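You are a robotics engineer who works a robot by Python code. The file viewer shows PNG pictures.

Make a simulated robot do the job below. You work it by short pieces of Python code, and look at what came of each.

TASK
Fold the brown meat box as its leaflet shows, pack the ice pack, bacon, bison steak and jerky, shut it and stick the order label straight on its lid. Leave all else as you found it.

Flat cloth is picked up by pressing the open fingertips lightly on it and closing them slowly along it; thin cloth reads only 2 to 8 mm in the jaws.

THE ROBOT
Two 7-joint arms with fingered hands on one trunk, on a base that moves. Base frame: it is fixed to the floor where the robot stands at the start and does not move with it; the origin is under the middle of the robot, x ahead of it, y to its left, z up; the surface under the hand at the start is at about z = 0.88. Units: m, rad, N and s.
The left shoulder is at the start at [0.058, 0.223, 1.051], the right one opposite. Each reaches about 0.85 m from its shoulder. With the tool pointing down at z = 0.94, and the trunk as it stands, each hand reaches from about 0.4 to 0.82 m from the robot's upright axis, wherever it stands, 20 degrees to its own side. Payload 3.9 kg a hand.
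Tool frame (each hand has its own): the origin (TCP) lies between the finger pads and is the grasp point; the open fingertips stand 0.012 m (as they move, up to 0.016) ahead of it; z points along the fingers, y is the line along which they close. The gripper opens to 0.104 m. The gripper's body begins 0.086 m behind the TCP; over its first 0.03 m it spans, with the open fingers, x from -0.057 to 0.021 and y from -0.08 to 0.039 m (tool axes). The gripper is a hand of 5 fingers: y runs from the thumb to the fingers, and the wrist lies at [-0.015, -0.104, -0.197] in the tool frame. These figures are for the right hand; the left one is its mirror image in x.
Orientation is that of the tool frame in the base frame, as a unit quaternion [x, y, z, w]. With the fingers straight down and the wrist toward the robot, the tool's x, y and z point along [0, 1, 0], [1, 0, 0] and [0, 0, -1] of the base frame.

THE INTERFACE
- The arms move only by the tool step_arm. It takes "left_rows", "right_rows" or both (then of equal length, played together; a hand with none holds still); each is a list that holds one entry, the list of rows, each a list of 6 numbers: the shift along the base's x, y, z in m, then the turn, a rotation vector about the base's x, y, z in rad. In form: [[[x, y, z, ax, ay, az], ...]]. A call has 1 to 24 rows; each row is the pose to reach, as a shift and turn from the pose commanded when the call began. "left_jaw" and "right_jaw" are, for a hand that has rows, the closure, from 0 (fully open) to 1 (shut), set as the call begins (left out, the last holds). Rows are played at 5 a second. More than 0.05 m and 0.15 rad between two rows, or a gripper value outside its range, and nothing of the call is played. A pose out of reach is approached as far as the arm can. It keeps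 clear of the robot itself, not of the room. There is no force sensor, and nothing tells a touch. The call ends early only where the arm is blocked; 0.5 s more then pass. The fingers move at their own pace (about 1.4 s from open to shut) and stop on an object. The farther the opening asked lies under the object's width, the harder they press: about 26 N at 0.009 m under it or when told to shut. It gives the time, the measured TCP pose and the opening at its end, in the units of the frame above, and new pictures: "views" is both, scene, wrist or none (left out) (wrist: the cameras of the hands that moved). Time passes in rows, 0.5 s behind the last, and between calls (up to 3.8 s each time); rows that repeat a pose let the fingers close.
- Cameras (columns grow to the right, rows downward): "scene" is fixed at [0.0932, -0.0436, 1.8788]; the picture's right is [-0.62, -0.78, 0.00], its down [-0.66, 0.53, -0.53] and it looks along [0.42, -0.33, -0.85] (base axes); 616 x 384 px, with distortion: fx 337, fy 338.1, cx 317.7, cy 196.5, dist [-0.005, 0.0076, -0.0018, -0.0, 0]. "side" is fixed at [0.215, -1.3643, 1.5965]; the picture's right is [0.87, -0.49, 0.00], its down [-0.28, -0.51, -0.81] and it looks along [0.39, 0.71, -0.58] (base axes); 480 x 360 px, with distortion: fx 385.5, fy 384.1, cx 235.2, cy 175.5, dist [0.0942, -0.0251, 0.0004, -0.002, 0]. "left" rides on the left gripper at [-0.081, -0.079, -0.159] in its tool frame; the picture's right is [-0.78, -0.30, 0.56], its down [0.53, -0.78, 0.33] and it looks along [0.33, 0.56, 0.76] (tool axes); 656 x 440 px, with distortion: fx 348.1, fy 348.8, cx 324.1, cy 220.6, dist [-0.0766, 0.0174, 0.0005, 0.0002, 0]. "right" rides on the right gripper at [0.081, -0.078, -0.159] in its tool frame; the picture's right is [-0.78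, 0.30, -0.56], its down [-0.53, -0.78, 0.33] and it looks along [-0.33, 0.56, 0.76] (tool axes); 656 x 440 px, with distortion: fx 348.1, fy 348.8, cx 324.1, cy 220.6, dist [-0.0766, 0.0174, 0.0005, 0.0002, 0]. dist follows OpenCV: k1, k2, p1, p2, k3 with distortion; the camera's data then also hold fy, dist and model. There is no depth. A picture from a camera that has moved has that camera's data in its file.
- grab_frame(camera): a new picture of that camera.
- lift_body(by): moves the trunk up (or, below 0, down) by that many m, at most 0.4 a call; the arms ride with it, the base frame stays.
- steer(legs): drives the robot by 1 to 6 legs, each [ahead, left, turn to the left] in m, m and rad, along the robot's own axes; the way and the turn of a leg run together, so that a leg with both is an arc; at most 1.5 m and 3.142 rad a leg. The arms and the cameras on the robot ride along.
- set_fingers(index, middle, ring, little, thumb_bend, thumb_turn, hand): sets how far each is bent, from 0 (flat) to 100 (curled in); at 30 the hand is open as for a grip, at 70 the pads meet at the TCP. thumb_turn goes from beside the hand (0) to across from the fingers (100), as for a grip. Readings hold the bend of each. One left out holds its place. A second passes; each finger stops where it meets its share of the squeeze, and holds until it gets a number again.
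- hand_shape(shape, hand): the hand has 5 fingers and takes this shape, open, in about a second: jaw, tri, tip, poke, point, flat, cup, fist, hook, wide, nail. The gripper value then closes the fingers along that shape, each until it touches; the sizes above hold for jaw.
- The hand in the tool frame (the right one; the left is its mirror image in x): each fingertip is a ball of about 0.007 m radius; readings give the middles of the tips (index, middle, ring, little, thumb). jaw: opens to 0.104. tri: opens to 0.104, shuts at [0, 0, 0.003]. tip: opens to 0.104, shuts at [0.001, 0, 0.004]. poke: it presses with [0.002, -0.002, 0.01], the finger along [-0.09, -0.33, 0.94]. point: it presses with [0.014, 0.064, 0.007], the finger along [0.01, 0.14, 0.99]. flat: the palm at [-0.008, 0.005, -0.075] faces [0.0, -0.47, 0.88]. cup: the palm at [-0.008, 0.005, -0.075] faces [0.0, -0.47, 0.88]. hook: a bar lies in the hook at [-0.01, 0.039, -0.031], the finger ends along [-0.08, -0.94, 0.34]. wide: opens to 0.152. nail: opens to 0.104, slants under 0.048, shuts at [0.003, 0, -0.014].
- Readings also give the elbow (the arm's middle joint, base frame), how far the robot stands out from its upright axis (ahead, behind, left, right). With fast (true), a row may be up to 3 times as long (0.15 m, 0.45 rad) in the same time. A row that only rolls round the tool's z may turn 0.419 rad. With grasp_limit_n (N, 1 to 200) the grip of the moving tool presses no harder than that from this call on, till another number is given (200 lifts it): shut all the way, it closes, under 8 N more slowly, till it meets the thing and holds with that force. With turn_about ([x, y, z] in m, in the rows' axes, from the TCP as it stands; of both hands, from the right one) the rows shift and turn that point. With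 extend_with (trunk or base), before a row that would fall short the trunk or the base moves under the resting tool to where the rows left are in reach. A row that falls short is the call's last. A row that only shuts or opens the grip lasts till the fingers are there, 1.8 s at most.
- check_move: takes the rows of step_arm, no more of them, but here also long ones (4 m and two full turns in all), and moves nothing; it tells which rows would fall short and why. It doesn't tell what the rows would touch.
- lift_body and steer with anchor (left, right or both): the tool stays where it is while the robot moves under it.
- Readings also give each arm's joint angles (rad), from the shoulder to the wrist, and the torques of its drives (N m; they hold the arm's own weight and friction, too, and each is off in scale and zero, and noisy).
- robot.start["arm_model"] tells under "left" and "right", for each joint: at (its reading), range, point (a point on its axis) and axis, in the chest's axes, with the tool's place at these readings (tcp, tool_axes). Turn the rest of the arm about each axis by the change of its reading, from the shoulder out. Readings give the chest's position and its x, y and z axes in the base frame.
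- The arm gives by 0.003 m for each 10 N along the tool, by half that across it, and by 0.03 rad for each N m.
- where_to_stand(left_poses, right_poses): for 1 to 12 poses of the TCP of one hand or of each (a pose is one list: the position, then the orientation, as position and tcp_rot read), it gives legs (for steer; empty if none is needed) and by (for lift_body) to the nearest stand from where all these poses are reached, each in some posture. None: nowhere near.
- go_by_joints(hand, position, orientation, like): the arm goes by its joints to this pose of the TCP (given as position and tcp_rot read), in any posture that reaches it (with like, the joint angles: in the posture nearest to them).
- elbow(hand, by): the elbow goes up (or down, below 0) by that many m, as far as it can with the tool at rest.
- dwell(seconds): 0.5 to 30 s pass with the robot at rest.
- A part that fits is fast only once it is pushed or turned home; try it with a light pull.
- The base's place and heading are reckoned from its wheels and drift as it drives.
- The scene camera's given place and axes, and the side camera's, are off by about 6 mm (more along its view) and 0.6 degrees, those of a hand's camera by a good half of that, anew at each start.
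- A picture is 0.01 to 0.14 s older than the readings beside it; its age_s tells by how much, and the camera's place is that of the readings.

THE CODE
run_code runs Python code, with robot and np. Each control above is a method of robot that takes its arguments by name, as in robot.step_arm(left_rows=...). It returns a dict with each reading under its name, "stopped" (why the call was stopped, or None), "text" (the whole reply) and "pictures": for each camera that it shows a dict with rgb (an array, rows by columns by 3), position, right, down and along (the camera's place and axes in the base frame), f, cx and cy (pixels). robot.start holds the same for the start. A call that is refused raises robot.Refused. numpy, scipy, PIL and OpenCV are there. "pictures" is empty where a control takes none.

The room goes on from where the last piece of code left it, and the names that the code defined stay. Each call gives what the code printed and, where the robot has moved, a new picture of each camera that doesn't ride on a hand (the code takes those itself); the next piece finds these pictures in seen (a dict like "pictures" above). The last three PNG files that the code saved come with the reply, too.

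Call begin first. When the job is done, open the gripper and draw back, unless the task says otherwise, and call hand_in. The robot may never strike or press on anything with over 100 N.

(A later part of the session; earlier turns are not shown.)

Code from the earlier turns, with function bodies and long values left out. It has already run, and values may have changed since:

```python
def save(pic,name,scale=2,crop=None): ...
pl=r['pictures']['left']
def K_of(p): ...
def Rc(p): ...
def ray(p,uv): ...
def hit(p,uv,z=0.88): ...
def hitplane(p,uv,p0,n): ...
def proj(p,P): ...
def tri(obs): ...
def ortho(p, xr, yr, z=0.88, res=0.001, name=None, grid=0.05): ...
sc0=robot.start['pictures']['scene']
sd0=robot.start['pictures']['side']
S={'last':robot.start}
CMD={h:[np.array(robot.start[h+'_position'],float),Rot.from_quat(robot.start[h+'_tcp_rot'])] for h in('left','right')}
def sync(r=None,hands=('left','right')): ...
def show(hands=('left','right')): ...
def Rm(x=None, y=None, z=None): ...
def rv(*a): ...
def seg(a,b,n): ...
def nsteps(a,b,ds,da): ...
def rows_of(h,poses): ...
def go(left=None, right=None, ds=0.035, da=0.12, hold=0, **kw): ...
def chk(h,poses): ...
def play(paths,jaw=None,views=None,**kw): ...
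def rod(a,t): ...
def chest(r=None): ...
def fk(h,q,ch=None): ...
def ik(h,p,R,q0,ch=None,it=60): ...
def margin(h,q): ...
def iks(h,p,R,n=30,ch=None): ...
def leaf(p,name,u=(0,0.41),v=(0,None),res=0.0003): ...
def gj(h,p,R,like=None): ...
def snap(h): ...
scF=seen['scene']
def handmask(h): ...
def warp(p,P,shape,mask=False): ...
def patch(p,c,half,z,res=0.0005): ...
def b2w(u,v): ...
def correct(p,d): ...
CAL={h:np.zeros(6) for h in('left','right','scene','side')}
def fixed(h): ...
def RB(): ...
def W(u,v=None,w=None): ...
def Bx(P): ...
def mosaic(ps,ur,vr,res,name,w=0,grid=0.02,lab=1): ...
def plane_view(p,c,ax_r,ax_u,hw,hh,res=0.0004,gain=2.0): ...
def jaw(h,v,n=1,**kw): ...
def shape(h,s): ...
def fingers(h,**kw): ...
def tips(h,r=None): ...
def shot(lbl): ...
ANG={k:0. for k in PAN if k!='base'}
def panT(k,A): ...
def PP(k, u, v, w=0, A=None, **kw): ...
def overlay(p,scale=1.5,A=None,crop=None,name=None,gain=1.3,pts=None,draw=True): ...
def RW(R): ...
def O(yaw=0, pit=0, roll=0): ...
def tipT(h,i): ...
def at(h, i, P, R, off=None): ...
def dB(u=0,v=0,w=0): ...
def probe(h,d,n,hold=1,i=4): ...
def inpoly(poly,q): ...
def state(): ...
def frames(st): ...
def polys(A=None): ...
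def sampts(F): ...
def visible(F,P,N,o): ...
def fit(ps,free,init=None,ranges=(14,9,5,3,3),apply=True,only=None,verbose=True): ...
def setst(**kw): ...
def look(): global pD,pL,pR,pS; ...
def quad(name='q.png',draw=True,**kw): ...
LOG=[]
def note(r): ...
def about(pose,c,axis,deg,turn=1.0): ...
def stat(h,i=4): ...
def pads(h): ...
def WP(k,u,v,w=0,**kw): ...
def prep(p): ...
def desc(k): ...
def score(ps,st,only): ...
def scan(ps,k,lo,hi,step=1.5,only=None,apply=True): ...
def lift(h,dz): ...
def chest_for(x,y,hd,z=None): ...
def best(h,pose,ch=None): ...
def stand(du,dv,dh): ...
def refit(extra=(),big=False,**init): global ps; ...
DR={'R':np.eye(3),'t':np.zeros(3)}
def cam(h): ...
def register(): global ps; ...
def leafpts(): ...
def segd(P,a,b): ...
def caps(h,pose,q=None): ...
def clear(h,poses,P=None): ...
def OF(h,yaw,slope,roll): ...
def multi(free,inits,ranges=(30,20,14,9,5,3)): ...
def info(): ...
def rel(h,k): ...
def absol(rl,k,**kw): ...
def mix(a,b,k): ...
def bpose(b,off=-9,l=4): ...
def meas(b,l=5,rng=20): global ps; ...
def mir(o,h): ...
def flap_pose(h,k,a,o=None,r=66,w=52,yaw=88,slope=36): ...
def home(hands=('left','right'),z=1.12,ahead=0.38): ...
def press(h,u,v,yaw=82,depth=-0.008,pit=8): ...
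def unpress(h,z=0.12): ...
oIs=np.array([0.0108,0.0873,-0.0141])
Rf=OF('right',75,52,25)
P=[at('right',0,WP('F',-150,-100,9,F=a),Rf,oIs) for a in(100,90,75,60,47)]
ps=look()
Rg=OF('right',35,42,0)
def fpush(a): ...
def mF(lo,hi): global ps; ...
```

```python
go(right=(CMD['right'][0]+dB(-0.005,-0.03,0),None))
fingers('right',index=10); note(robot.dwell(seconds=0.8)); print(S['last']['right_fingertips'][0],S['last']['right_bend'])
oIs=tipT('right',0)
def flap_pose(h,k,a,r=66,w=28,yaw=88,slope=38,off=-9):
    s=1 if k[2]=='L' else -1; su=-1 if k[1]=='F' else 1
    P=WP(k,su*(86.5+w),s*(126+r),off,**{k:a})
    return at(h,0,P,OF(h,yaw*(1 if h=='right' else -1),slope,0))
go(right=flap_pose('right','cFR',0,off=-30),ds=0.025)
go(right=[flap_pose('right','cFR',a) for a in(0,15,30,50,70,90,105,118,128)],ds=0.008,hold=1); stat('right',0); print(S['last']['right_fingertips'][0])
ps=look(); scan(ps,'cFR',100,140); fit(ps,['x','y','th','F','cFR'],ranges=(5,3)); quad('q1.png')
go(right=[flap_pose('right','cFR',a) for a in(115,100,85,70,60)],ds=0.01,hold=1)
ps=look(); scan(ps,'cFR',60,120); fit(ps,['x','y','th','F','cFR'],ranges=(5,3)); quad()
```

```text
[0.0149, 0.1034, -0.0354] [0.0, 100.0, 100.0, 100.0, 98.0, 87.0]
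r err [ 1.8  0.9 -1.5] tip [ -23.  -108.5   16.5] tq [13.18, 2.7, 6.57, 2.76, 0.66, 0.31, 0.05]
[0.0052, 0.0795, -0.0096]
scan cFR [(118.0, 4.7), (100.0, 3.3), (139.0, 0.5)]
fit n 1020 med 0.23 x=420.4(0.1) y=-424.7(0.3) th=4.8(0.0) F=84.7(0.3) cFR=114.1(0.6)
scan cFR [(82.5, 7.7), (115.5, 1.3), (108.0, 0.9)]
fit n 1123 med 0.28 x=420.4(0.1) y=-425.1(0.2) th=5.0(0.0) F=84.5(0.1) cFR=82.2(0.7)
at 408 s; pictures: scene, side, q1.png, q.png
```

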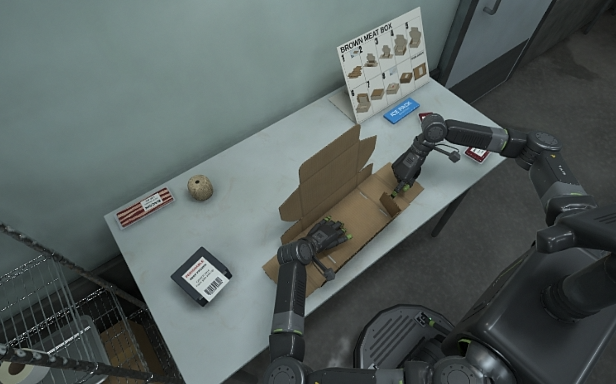

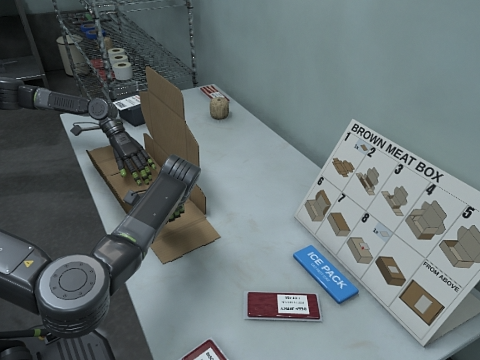

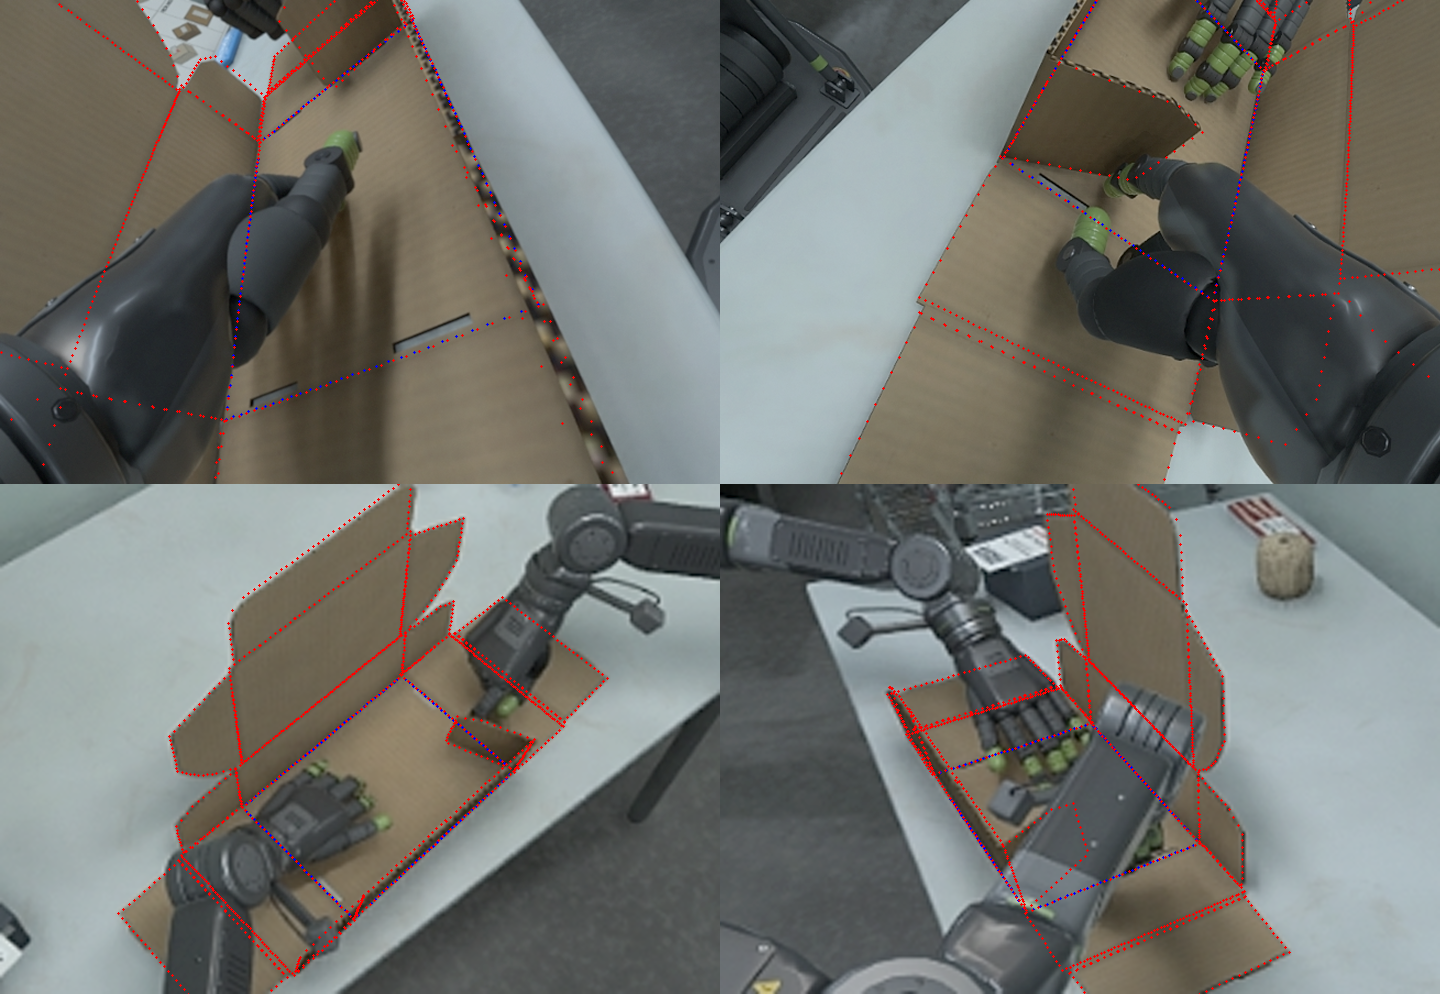

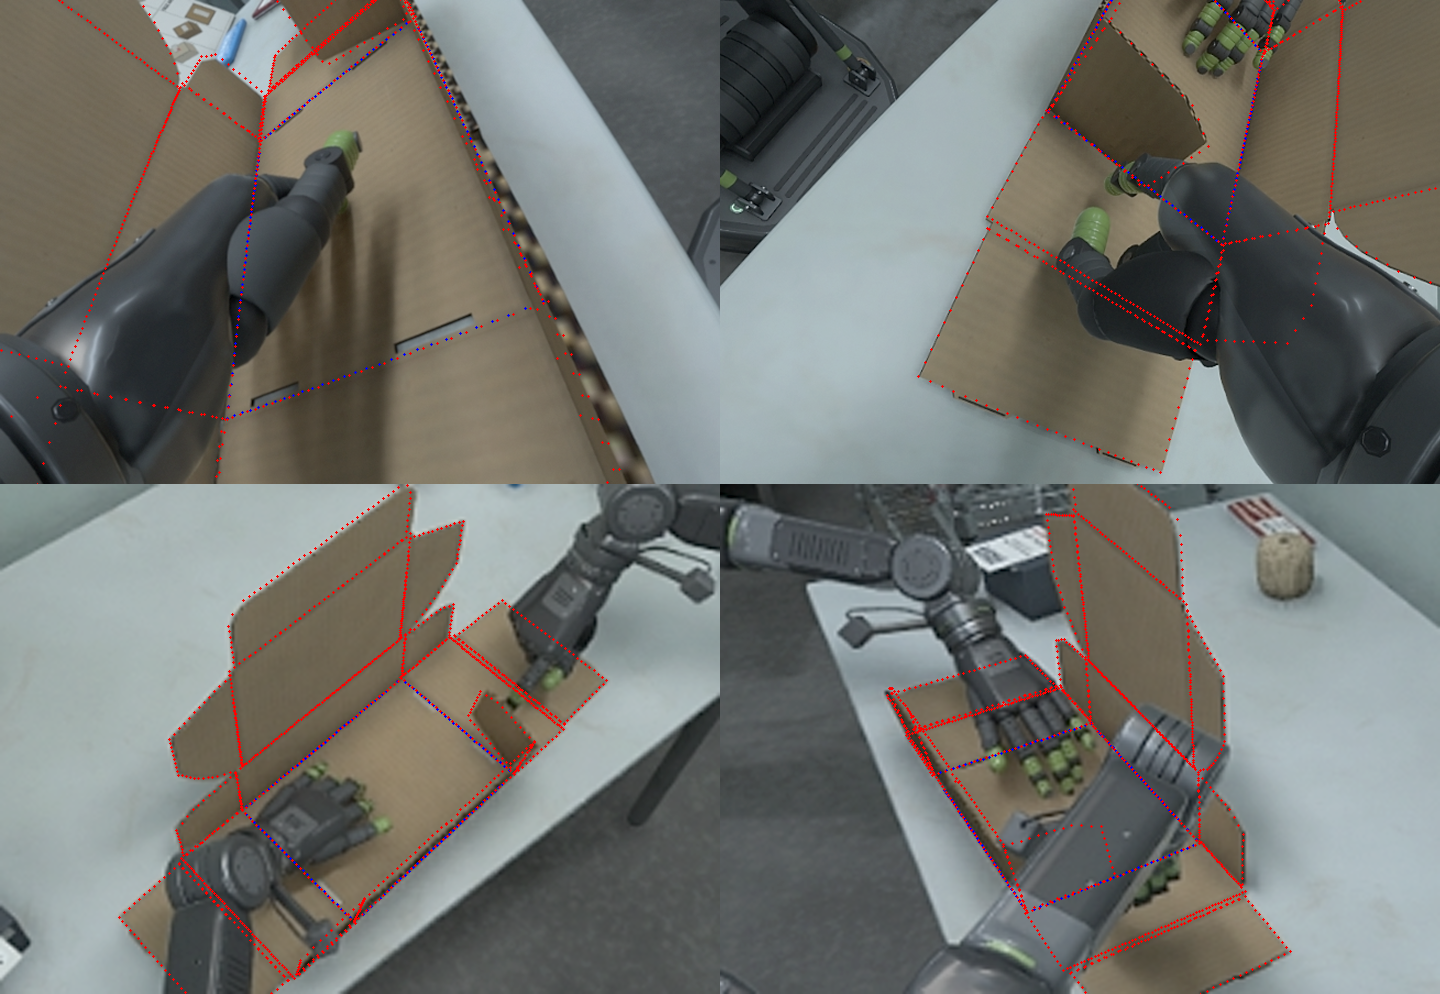

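```python
def mflap(k,lo,hi,extra=()):
    global ps
    ps=look(); scan(ps,k,lo,hi); return fit(ps,['x','y','th',k]+list(extra),ranges=(5,3))
go(right=[flap_pose('right','cFR',a) for a in(80,100,112,121)],ds=0.008,hold=1); mflap('cFR',100,135,['F'])
go(right=[flap_pose('right','cFR',a) for a in(105,90,70,55)],ds=0.01,hold=1); mflap('cFR',70,110,['F']); quad('q1.png')
P=[at('right',0,W(-0.02,-0.235,0.04),OF('right',88,38,0)),at('right',0,W(0.115,-0.235,0.04),OF('right',88,38,0)),flap_pose('right','cBR',0,off=-22)]
clear('right',P); print(S['last']['right_fingertips'][0])
```

```text
scan cFR [(121.0, 7.4)]
fit n 1047 med 0.30 x=420.6(0.1) y=-425.2(0.2) th=5.1(0.0) cFR=120.0(0.5) F=84.6(0.1)
scan cFR [(85.0, 7.3), (106.0, 1.6)]
fit n 1086 med 0.30 x=419.9(0.1) y=-425.3(0.2) th=4.8(0.0) cFR=86.6(0.7) F=84.4(0.1)
ikerr 0.0001 marg 0.57 clear palmL 0.276 low 0.095
ikerr 0.0001 marg 0.44 clear palmL 0.160 low 0.095
ikerr 0.0000 marg 0.50 clear palmL 0.175 low 0.082
[0.0052, 0.0813, -0.0081]
at 413 s; pictures: scene, side, q1.png
```

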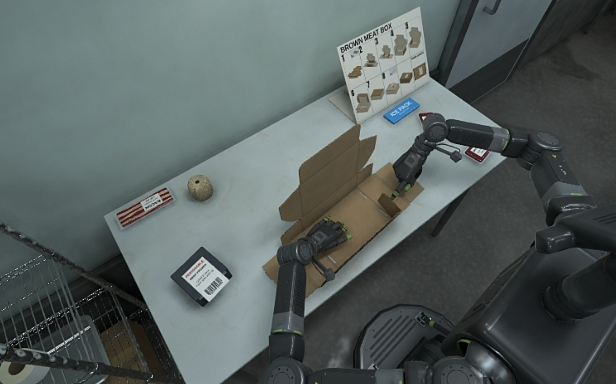

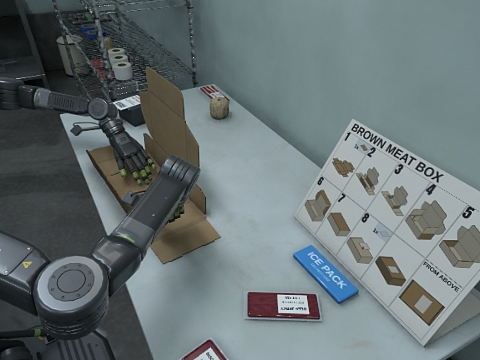

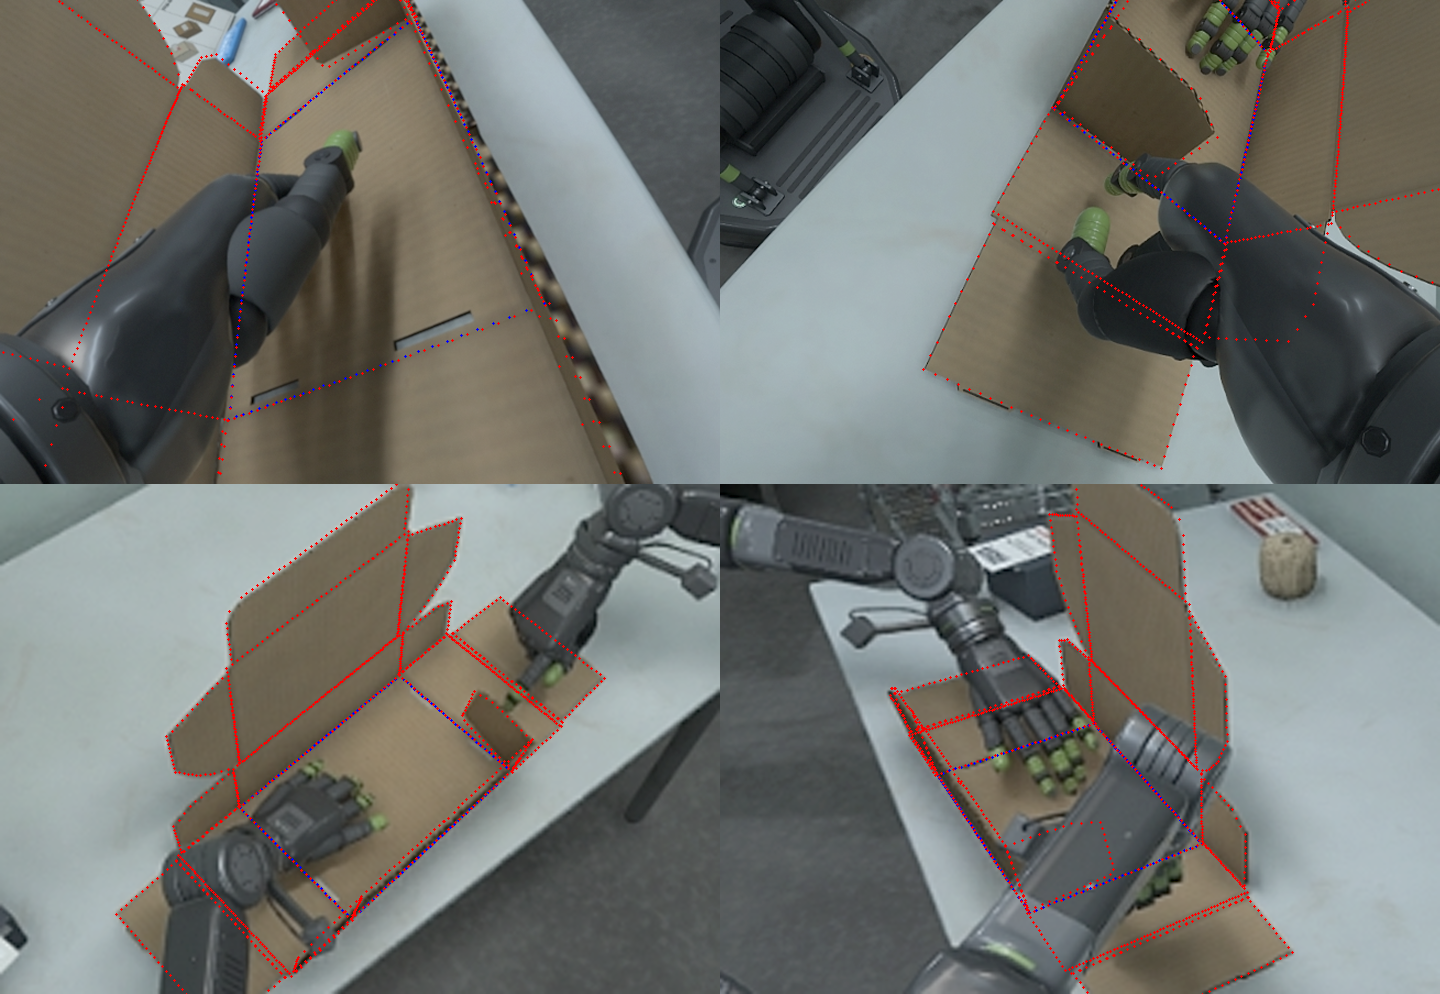

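```python
go(right=P,ds=0.02)
go(right=[flap_pose('right','cBR',a,yaw=88) for a in(0,15,30,50,70,90,105,116,124)],ds=0.008,hold=1); stat('right',0); print(S['last']['right_fingertips'][0])
mflap('cBR',100,140,['B']); quad('q1.png')
go(right=[flap_pose('right','cBR',a) for a in(110,95,75,55)],ds=0.01,hold=1)
go(right=(CMD['right'][0]+dB(-0.03,-0.05,0.03),None),hold=1)
mflap('cBR',70,110,['B','F','cFR','lid']); quad()
```

```text
r err [ 0.3 -0.5 -1.6] tip [ 30.  -99.6  32. ] tq [15.19, -1.2, 6.07, 3.56, 1.03, 0.56, -0.04]
[0.0044, 0.0786, -0.0087]
scan cBR [(125.5, 6.3)]
fit n 753 med 0.52 x=422.1(0.1) y=-422.0(0.4) th=5.5(0.1) cBR=120.0(0.6) B=86.0(0.3)
scan cBR [(80.5, 6.4), (91.0, 6.2), (106.0, 2.9)]
fit n 1057 med 0.27 x=423.2(0.1) y=-418.2(0.2) th=5.9(0.0) cBR=78.9(0.4) B=90.2(0.2) F=83.4(0.1) cFR=86.3(0.5) lid=-1.4(0.4)
at 427 s; pictures: scene, side, q1.png, q.png
```

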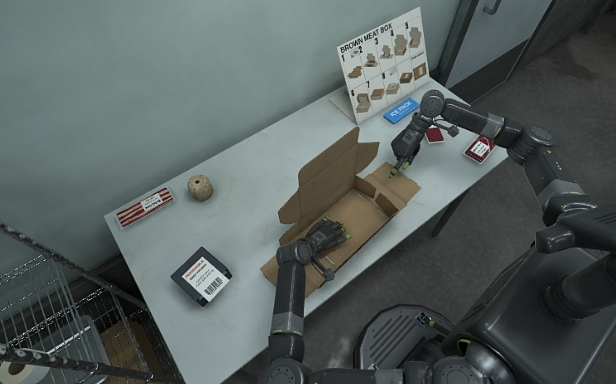

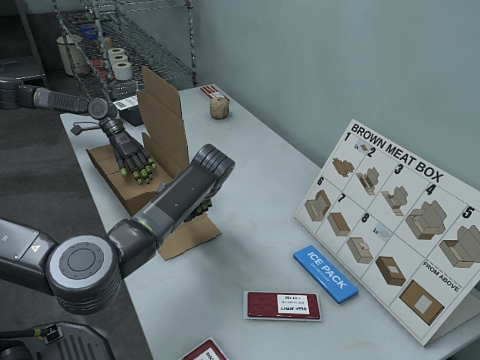

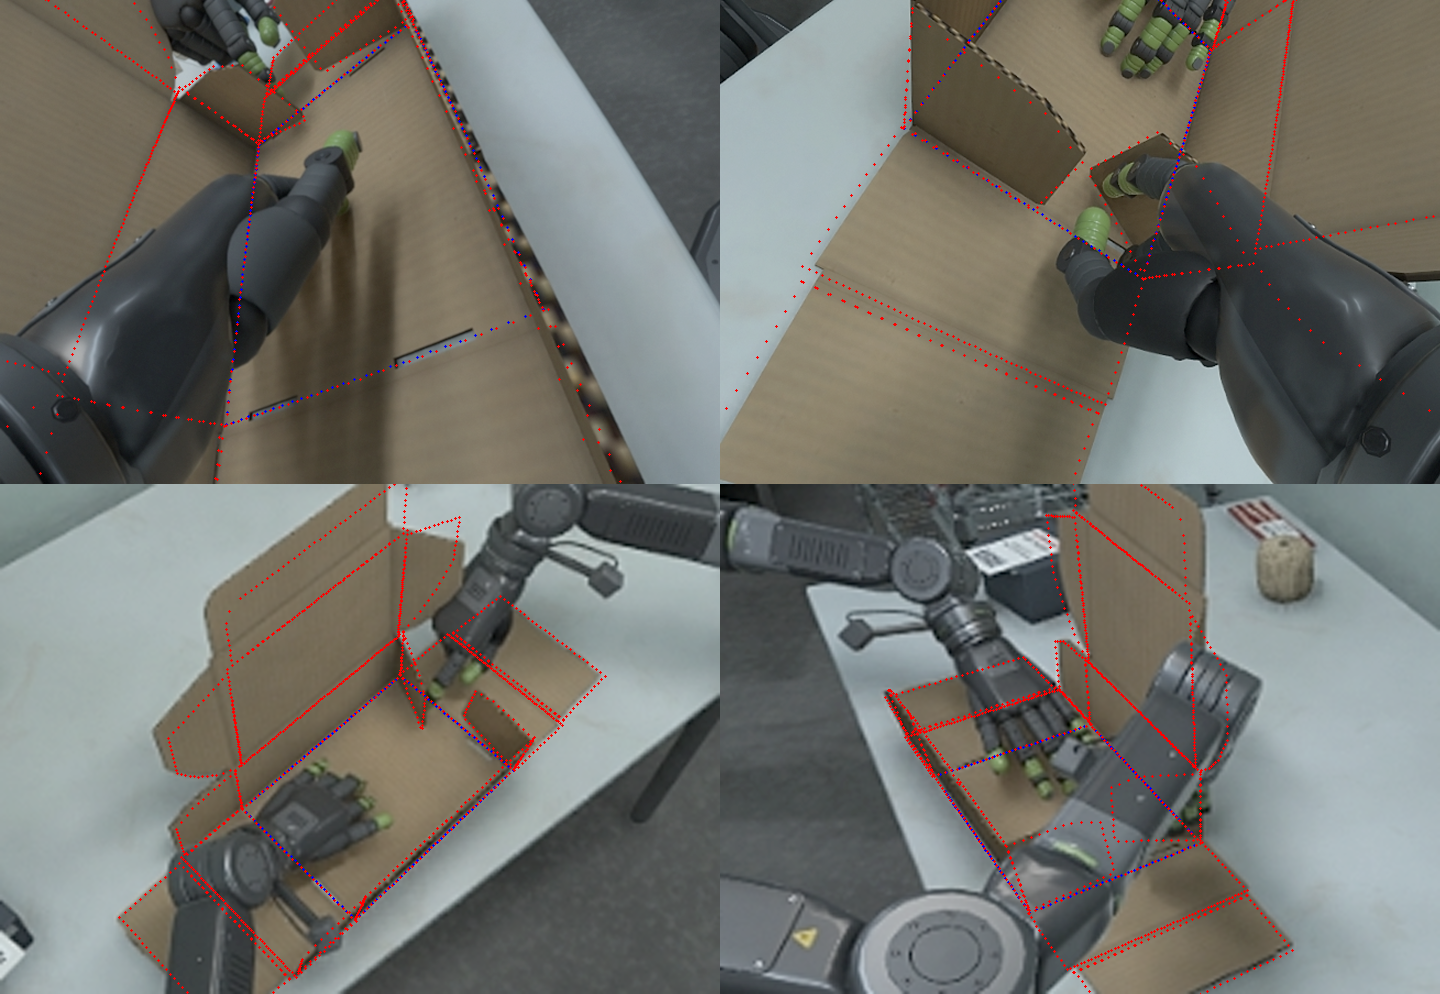

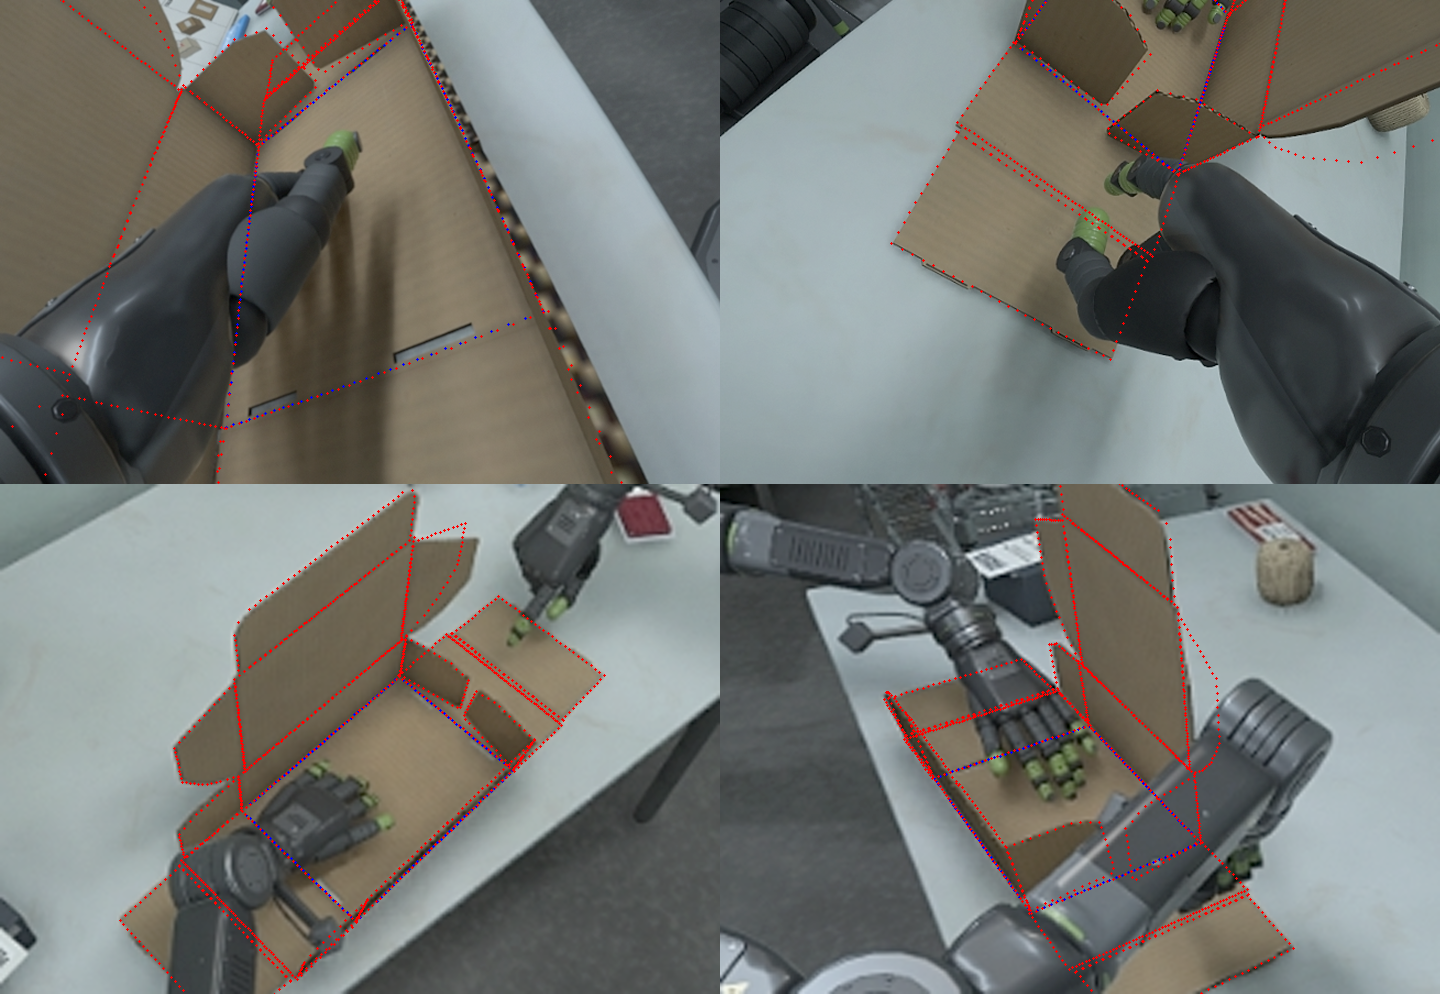

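```python
scan(ps,'DR',0,50); fit(ps,['DR','lid','B'],ranges=(5,3))
Rd=OF('right',50,25,0)
def dpush(a,l=0): return at('right',0,WP('DR',262,-172,9,DR=a,lid=l),Rd)
P=[at('right',0,W(0.0,-0.19,0.16),Rd),dpush(ANG['DR']+15),dpush(10),dpush(-10,-3),dpush(-28,-8)]
clear('right',P)
go(right=P[:2],ds=0.025); go(right=P[2:],ds=0.008,hold=1)
go(right=[P[2],at('right',0,W(0.02,-0.19,0.16),Rd)],ds=0.012,hold=1)
ps=look(); scan(ps,'lid',-20,10,only=['lid','T','DL']); scan(ps,'DR',-25,30); fit(ps,['x','y','th','DR','lid','B'],ranges=(5,3))
go(right=[at('right',0,W(0.01,-0.18,0.06),OF('right',72,28,0)),flap_pose('right','cBR',60,yaw=72,slope=28,w=34)],ds=0.025)
go(right=[flap_pose('right','cBR',a,yaw=72,slope=28,w=34) for a in(80,100,115,125,133)],ds=0.008,hold=1)
mflap('cBR',100,145,['B']); quad('q1.png')
go(right=[flap_pose('right','cBR',a,yaw=72,slope=28,w=34) for a in(118,100,80,65)],ds=0.01,hold=1)
go(right=(CMD['right'][0]+dB(-0.04,-0.04,0.03),None),hold=1)
mflap('cBR',70,110,['B','F','cFR','lid','DR']); quad()
```

```text
scan DR [(24.0, 9.0)]
fit n 1106 med 0.29 DR=23.1(0.3) lid=-1.2(0.3) B=90.3(0.2)
ikerr 0.0000 marg 0.56 clear palmL 0.347 low 0.202
ikerr 0.0001 marg 0.70 clear palmL 0.327 low 0.202
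ikerr 0.0000 marg 0.81 clear palmL 0.303 low 0.202
ikerr 0.0000 marg 0.80 clear palmL 0.282 low 0.202
ikerr 0.0000 marg 0.79 clear palmL 0.262 low 0.201
scan lid [(-9.5, 12.3)]
scan DR [(14.0, 7.4)]
fit n 1151 med 0.27 x=423.6(0.1) y=-418.4(0.1) th=6.0(0.0) DR=18.4(0.5) lid=-1.9(0.4) B=84.8(0.3)
scan cBR [(136.0, 7.6), (118.0, 2.2), (109.0, 1.9)]
fit n 1033 med 0.28 x=423.9(0.1) y=-418.7(0.2) th=5.9(0.0) cBR=136.1(0.3) B=86.3(0.1)
scan cBR [(92.5, 9.6)]
fit n 1148 med 0.29 x=423.4(0.1) y=-418.7(0.2) th=5.8(0.0) cBR=92.7(0.6) B=87.1(0.3) F=83.2(0.1) cFR=86.0(0.5) lid=-3.1(0.4) DR=18.5(0.4)
at 446 s; pictures: scene, side, q1.png, q.png
```

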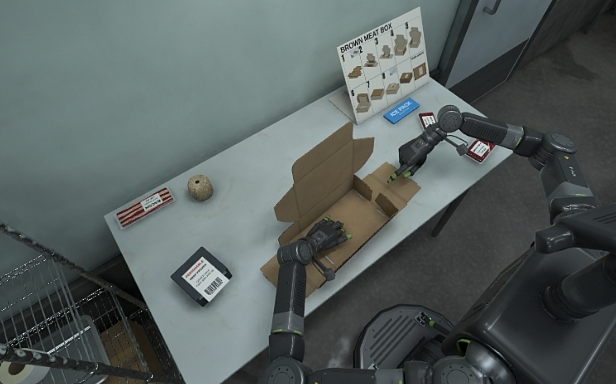

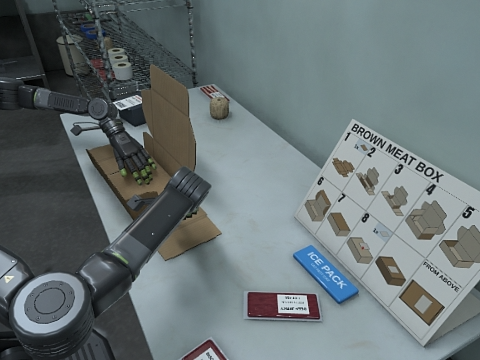

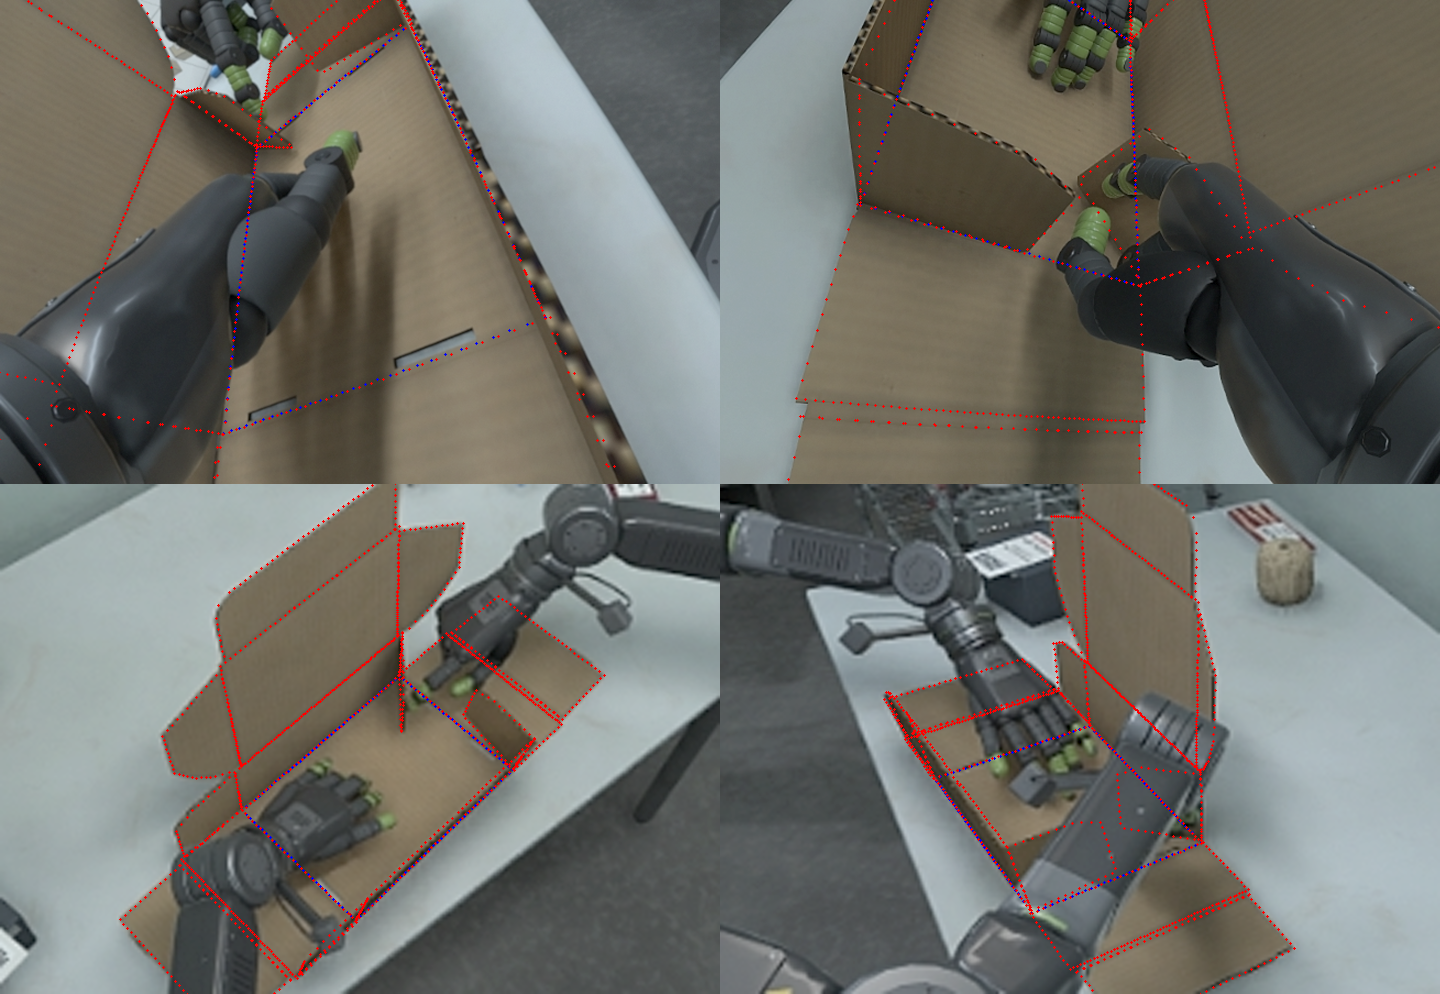

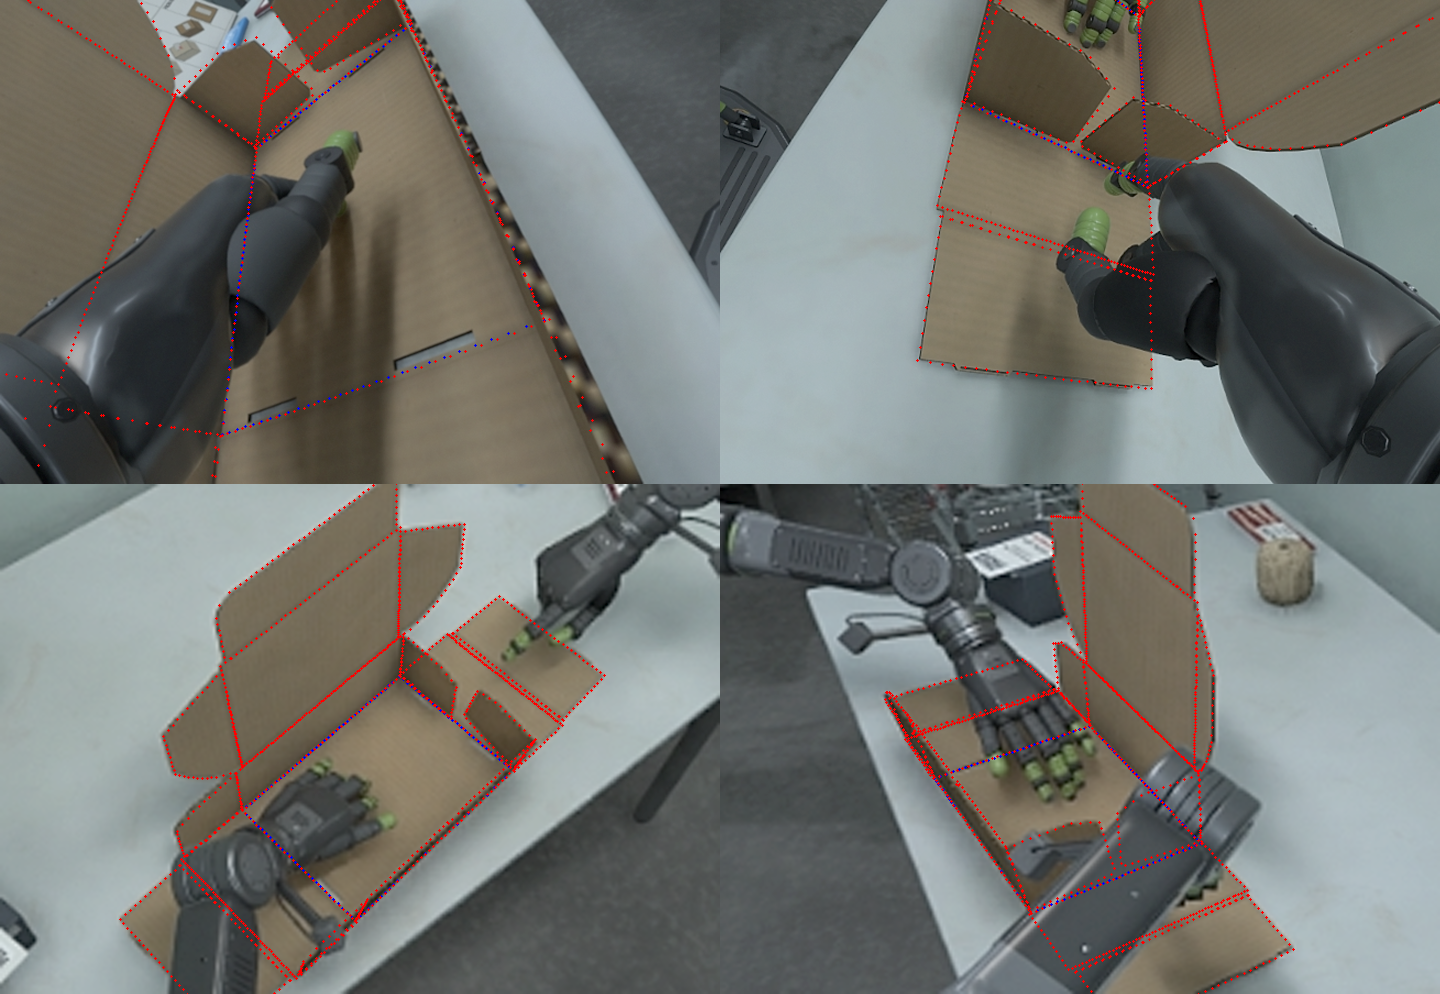

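```python
unpress('left')
go(left=(W(-0.08,0.26,0.15),O(-60,0)),right=(W(-0.04,-0.26,0.15),O(70,0)))
shape('left','point'); shape('right','flat'); note(robot.dwell(seconds=1.5))
fingers('right',index=21,middle=19,ring=23,little=10); note(robot.dwell(seconds=1.0))
print(S['last']['right_fingertips'],S['last']['right_bend'],S['last']['left_fingertips'],S['last']['left_bend'])
refit(['B','F','lid','cFR','cBR','DR']); quad()
```

```text
[[0.0069, 0.0714, -0.0032], [-0.0111, 0.0778, 0.0004], [-0.0293, 0.0693, -0.004], [-0.052, 0.0689, -0.0282], [0.0412, 0.0568, -0.0466]] [21.0, 19.0, 23.0, 10.0, 33.0, 15.0] [[-0.0127, 0.0625, 0.0004], [0.01, -0.007, -0.057], [0.0245, -0.0096, -0.0624], [0.0362, -0.0093, -0.0668], [-0.0168, 0.03, -0.0271]] [29.0, 100.0, 100.0, 100.0, 98.0, 87.0]
fit n 1425 med 0.28 x=421.1(0.1) y=-416.1(0.1) th=6.1(0.0) B=87.2(0.2) F=80.1(0.2) lid=-2.1(0.4) cFR=84.0(0.5) cBR=91.8(0.4) DR=17.9(0.4)
at 456 s; pictures: scene, side, q.png
```

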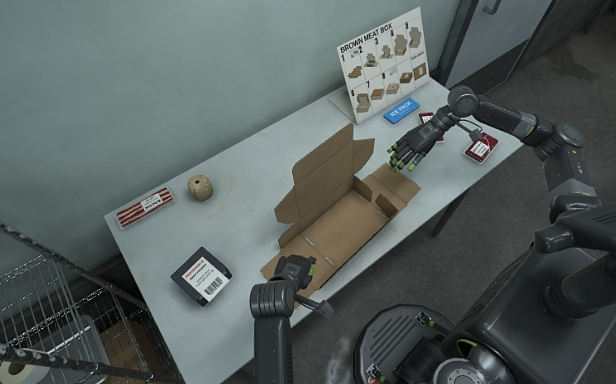

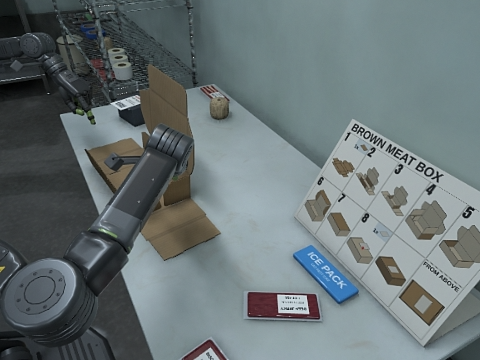

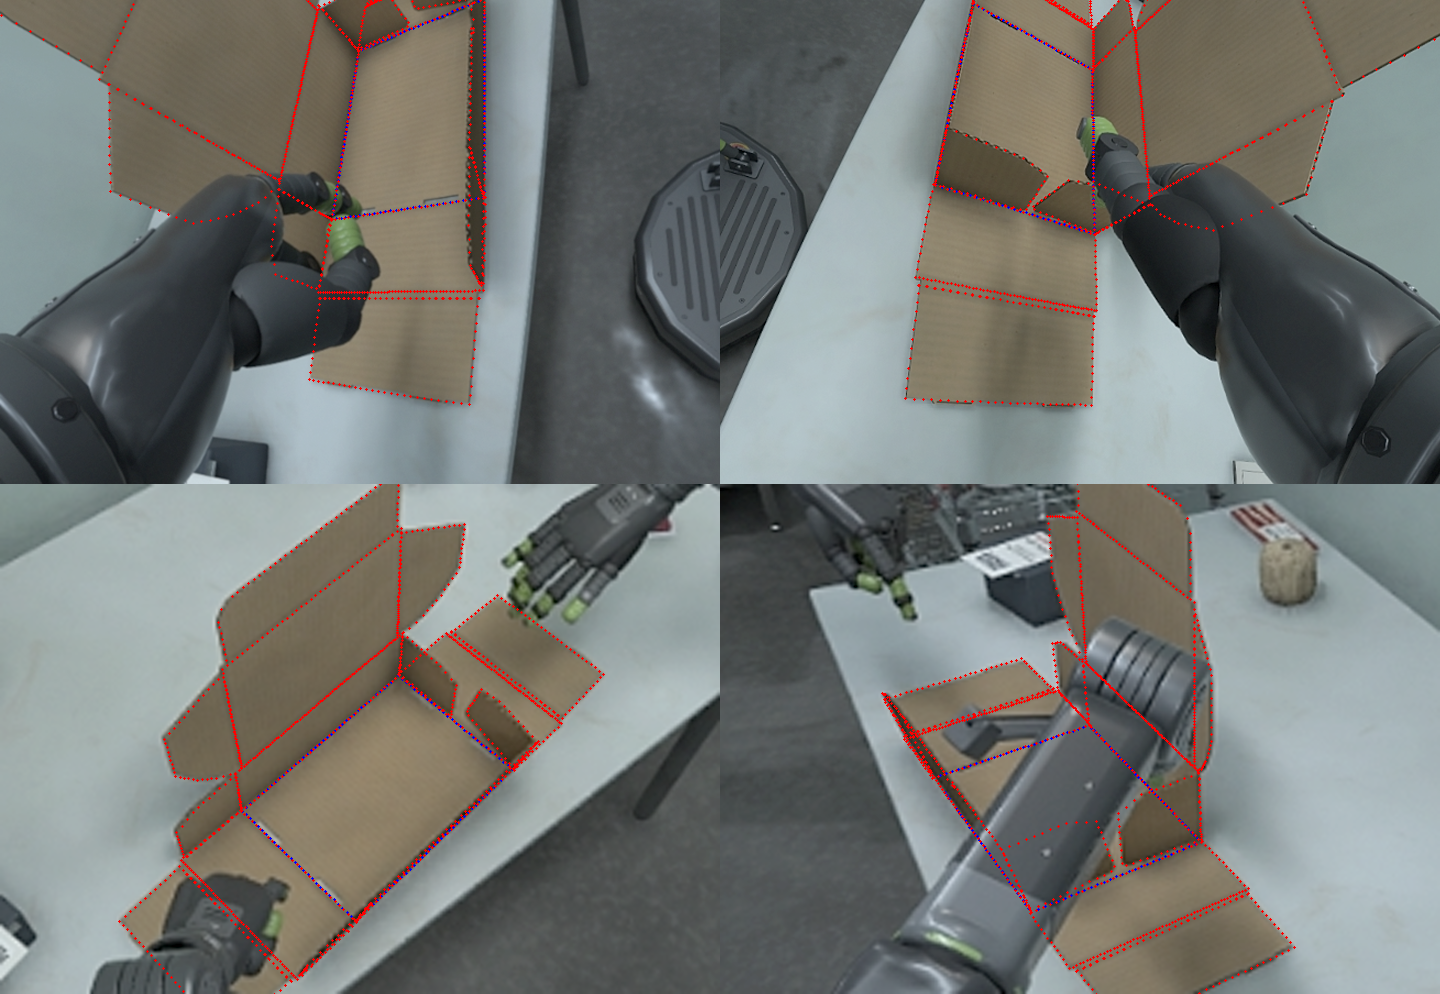

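```python
plc=correct(pl,CAL['left']); scc=correct(scF if False else sc0,CAL['scene']); sdc=correct(sd0,CAL['side'])
save(sc0,'s.png',8,(160,235,245,315)); save(sd0,'s2.png',8,(100,85,170,135))
for a,b in(((684,388),(202,247)),((815,520),(232,276)),((660,628),(203,306)),((567,493),(170,275))):
    print(tri([(plc,np.array(a)/1.5),(scc,b)]))
```

```text
(array([ 0.6289, -0.0128,  0.9237]), array([0.0001, 0.0001]))
(array([ 0.5141, -0.0395,  0.8743]), array([0.0012, 0.0012]))
(array([0.484 , 0.0806, 0.8995]), array([0.0097, 0.0097]))
(array([0.5942, 0.0989, 0.9479]), array([0.0007, 0.0007]))
at 456 s; pictures: s.png, s2.png
```

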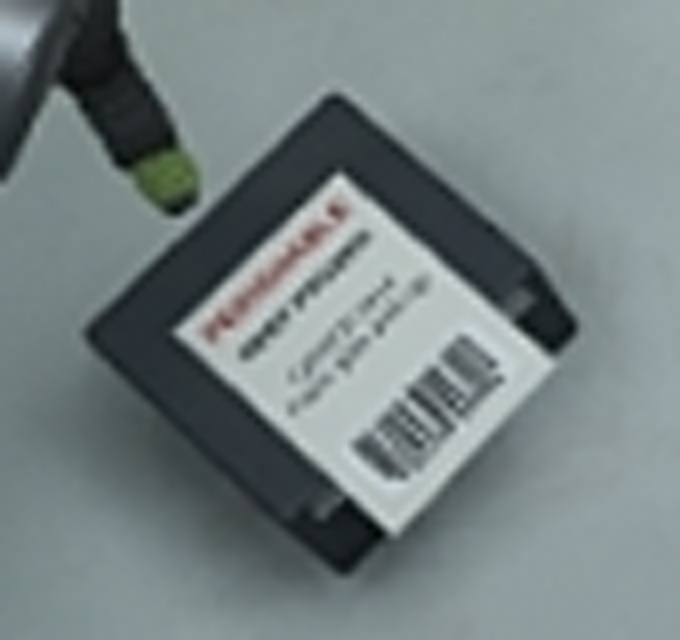

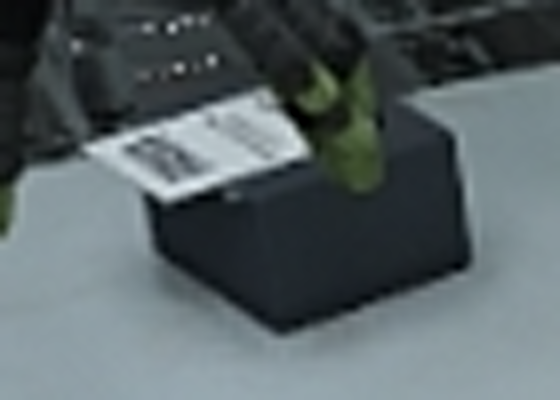

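```python
s8=lambda x,y:(160+(x+0.5)/8-0.5,235+(y+0.5)/8-0.5); d8=lambda x,y:(100+(x+0.5)/8-0.5,85+(y+0.5)/8-0.5)
print('lab FR',tri([(plc,np.array((822,584))/1.5),(scc,s8(556,362)),(sdc,d8(165,201))]))
print('lab FL',tri([(scc,s8(396,537)),(sdc,d8(83,149))]))
print('lab BR',tri([(plc,np.array((688,434))/1.5),(scc,s8(340,171))]))
print('lab BL',tri([(plc,np.array((606,503))/1.5),(scc,s8(172,330))]))
print('top BR',tri([(plc,np.array((684,388))/1.5),(scc,s8(336,90)),(sdc,d8(453,133))]))
print('bot',hit(sdc,[d8(280,337),d8(472,264),d8(154,253)],0.88))
def boxpts(c,ex,ey,z0,z1,n=8):
    a,b,w=np.meshgrid(np.linspace(-1,1,n),np.linspace(-1,1,n),np.linspace(z0,z1,4));return np.c_[np.array(c)+a.reshape(-1,1)*np.array(ex)+b.reshape(-1,1)*np.array(ey),w.ravel()]
```

```text
lab FR (array([ 0.4767, -0.0267,  0.9543]), array([0.0023, 0.0007, 0.0016]))
lab FL (array([0.4572, 0.0475, 0.9536]), array([0.0001, 0.0001]))
lab BR (array([ 0.5919, -0.0006,  0.9435]), array([0.0007, 0.0007]))
lab BL (array([0.5762, 0.076 , 0.941 ]), array([0.0007, 0.0007]))
top BR (array([ 0.617 , -0.015 ,  0.9532]), array([0.0018, 0.0008, 0.0012]))
bot [[ 0.5127 -0.0376  0.88  ]
 [ 0.6179 -0.0092  0.88  ]
 [ 0.4845  0.0755  0.88  ]]
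at 456 s; pictures: none, as the robot has not moved
```

```python
DISP=np.r_[boxpts([0.551,0.033],[0.053,0.014],[-0.014,0.057],0.88,0.952),boxpts([0.487,0.016],[0.02,0.005],[-0.01,0.038],0.95,0.955)]
def obst(): return np.r_[leafpts(),DISP@DR['R'].T+DR['t']]
_clear=clear
def clear(h,poses,P=None): return _clear(h,poses,obst() if P is None else P)
fingers('left',index=3); note(robot.dwell(seconds=2.0)); fingers('left',index=11); note(robot.dwell(seconds=1.0)); print(S['last']['left_fingertips'][0],S['last']['left_bend'])
press('right',0.005,0.005,yaw=80,pit=3)
kw=dict(yaw=80,slope=34,w=40)
P=[flap_pose('left','cFL',a,**kw) for a in(0,15,30,50,70,90,105,118,128)]
clear('left',P[::4])
go(left=[(flap_pose('left','cFL',0,off=-28,**kw)[0]+[0,0,0.07],P[0][1]),flap_pose('left','cFL',0,off=-28,**kw)],ds=0.025)
go(left=P,ds=0.008,hold=1); stat('left',0); print(S['last']['left_fingertips'][0])
mflap('cFL',100,140,['F']); quad('q1.png')
go(left=[flap_pose('left','cFL',a,**kw) for a in(115,100,80,60)],ds=0.01,hold=1)
mflap('cFL',70,110,['F']); quad()
```

```text
[-0.0102, 0.0852, -0.0118] [10.0, 100.0, 100.0, 100.0, 98.0, 87.0]
r err [ 1.8  2.8 10.7] tip [6.4 9.2 6.3] tq [6.74, 2.83, 0.31, 0.49, -1.12, -0.99, -0.02]
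ikerr 0.0000 marg 0.56 clear palmL 0.178 low 0.087
ikerr 0.0002 marg 0.77 clear wrist 0.148 low 0.098
ikerr 0.0000 marg 0.72 clear wrist 0.190 low 0.098
l err [ 1.2 -0.  -0.1] tip [-36.8  83.1  56.6] tq [10.19, 1.56, 5.23, 0.51, 0.39, 0.88, -0.11]
[-0.0133, 0.0932, -0.0203]
scan cFL [(133.0, 11.2), (104.5, 2.0)]
fit n 1114 med 0.18 x=422.4(0.1) y=-416.0(0.1) th=6.0(0.0) cFL=133.0(0.3) F=78.7(0.1)
scan cFL [(92.5, 9.7)]
fit n 1154 med 0.22 x=423.2(0.1) y=-416.0(0.1) th=6.0(0.0) cFL=91.6(0.5) F=77.5(0.1)
at 480 s; pictures: scene, side, q1.png, q.png
```

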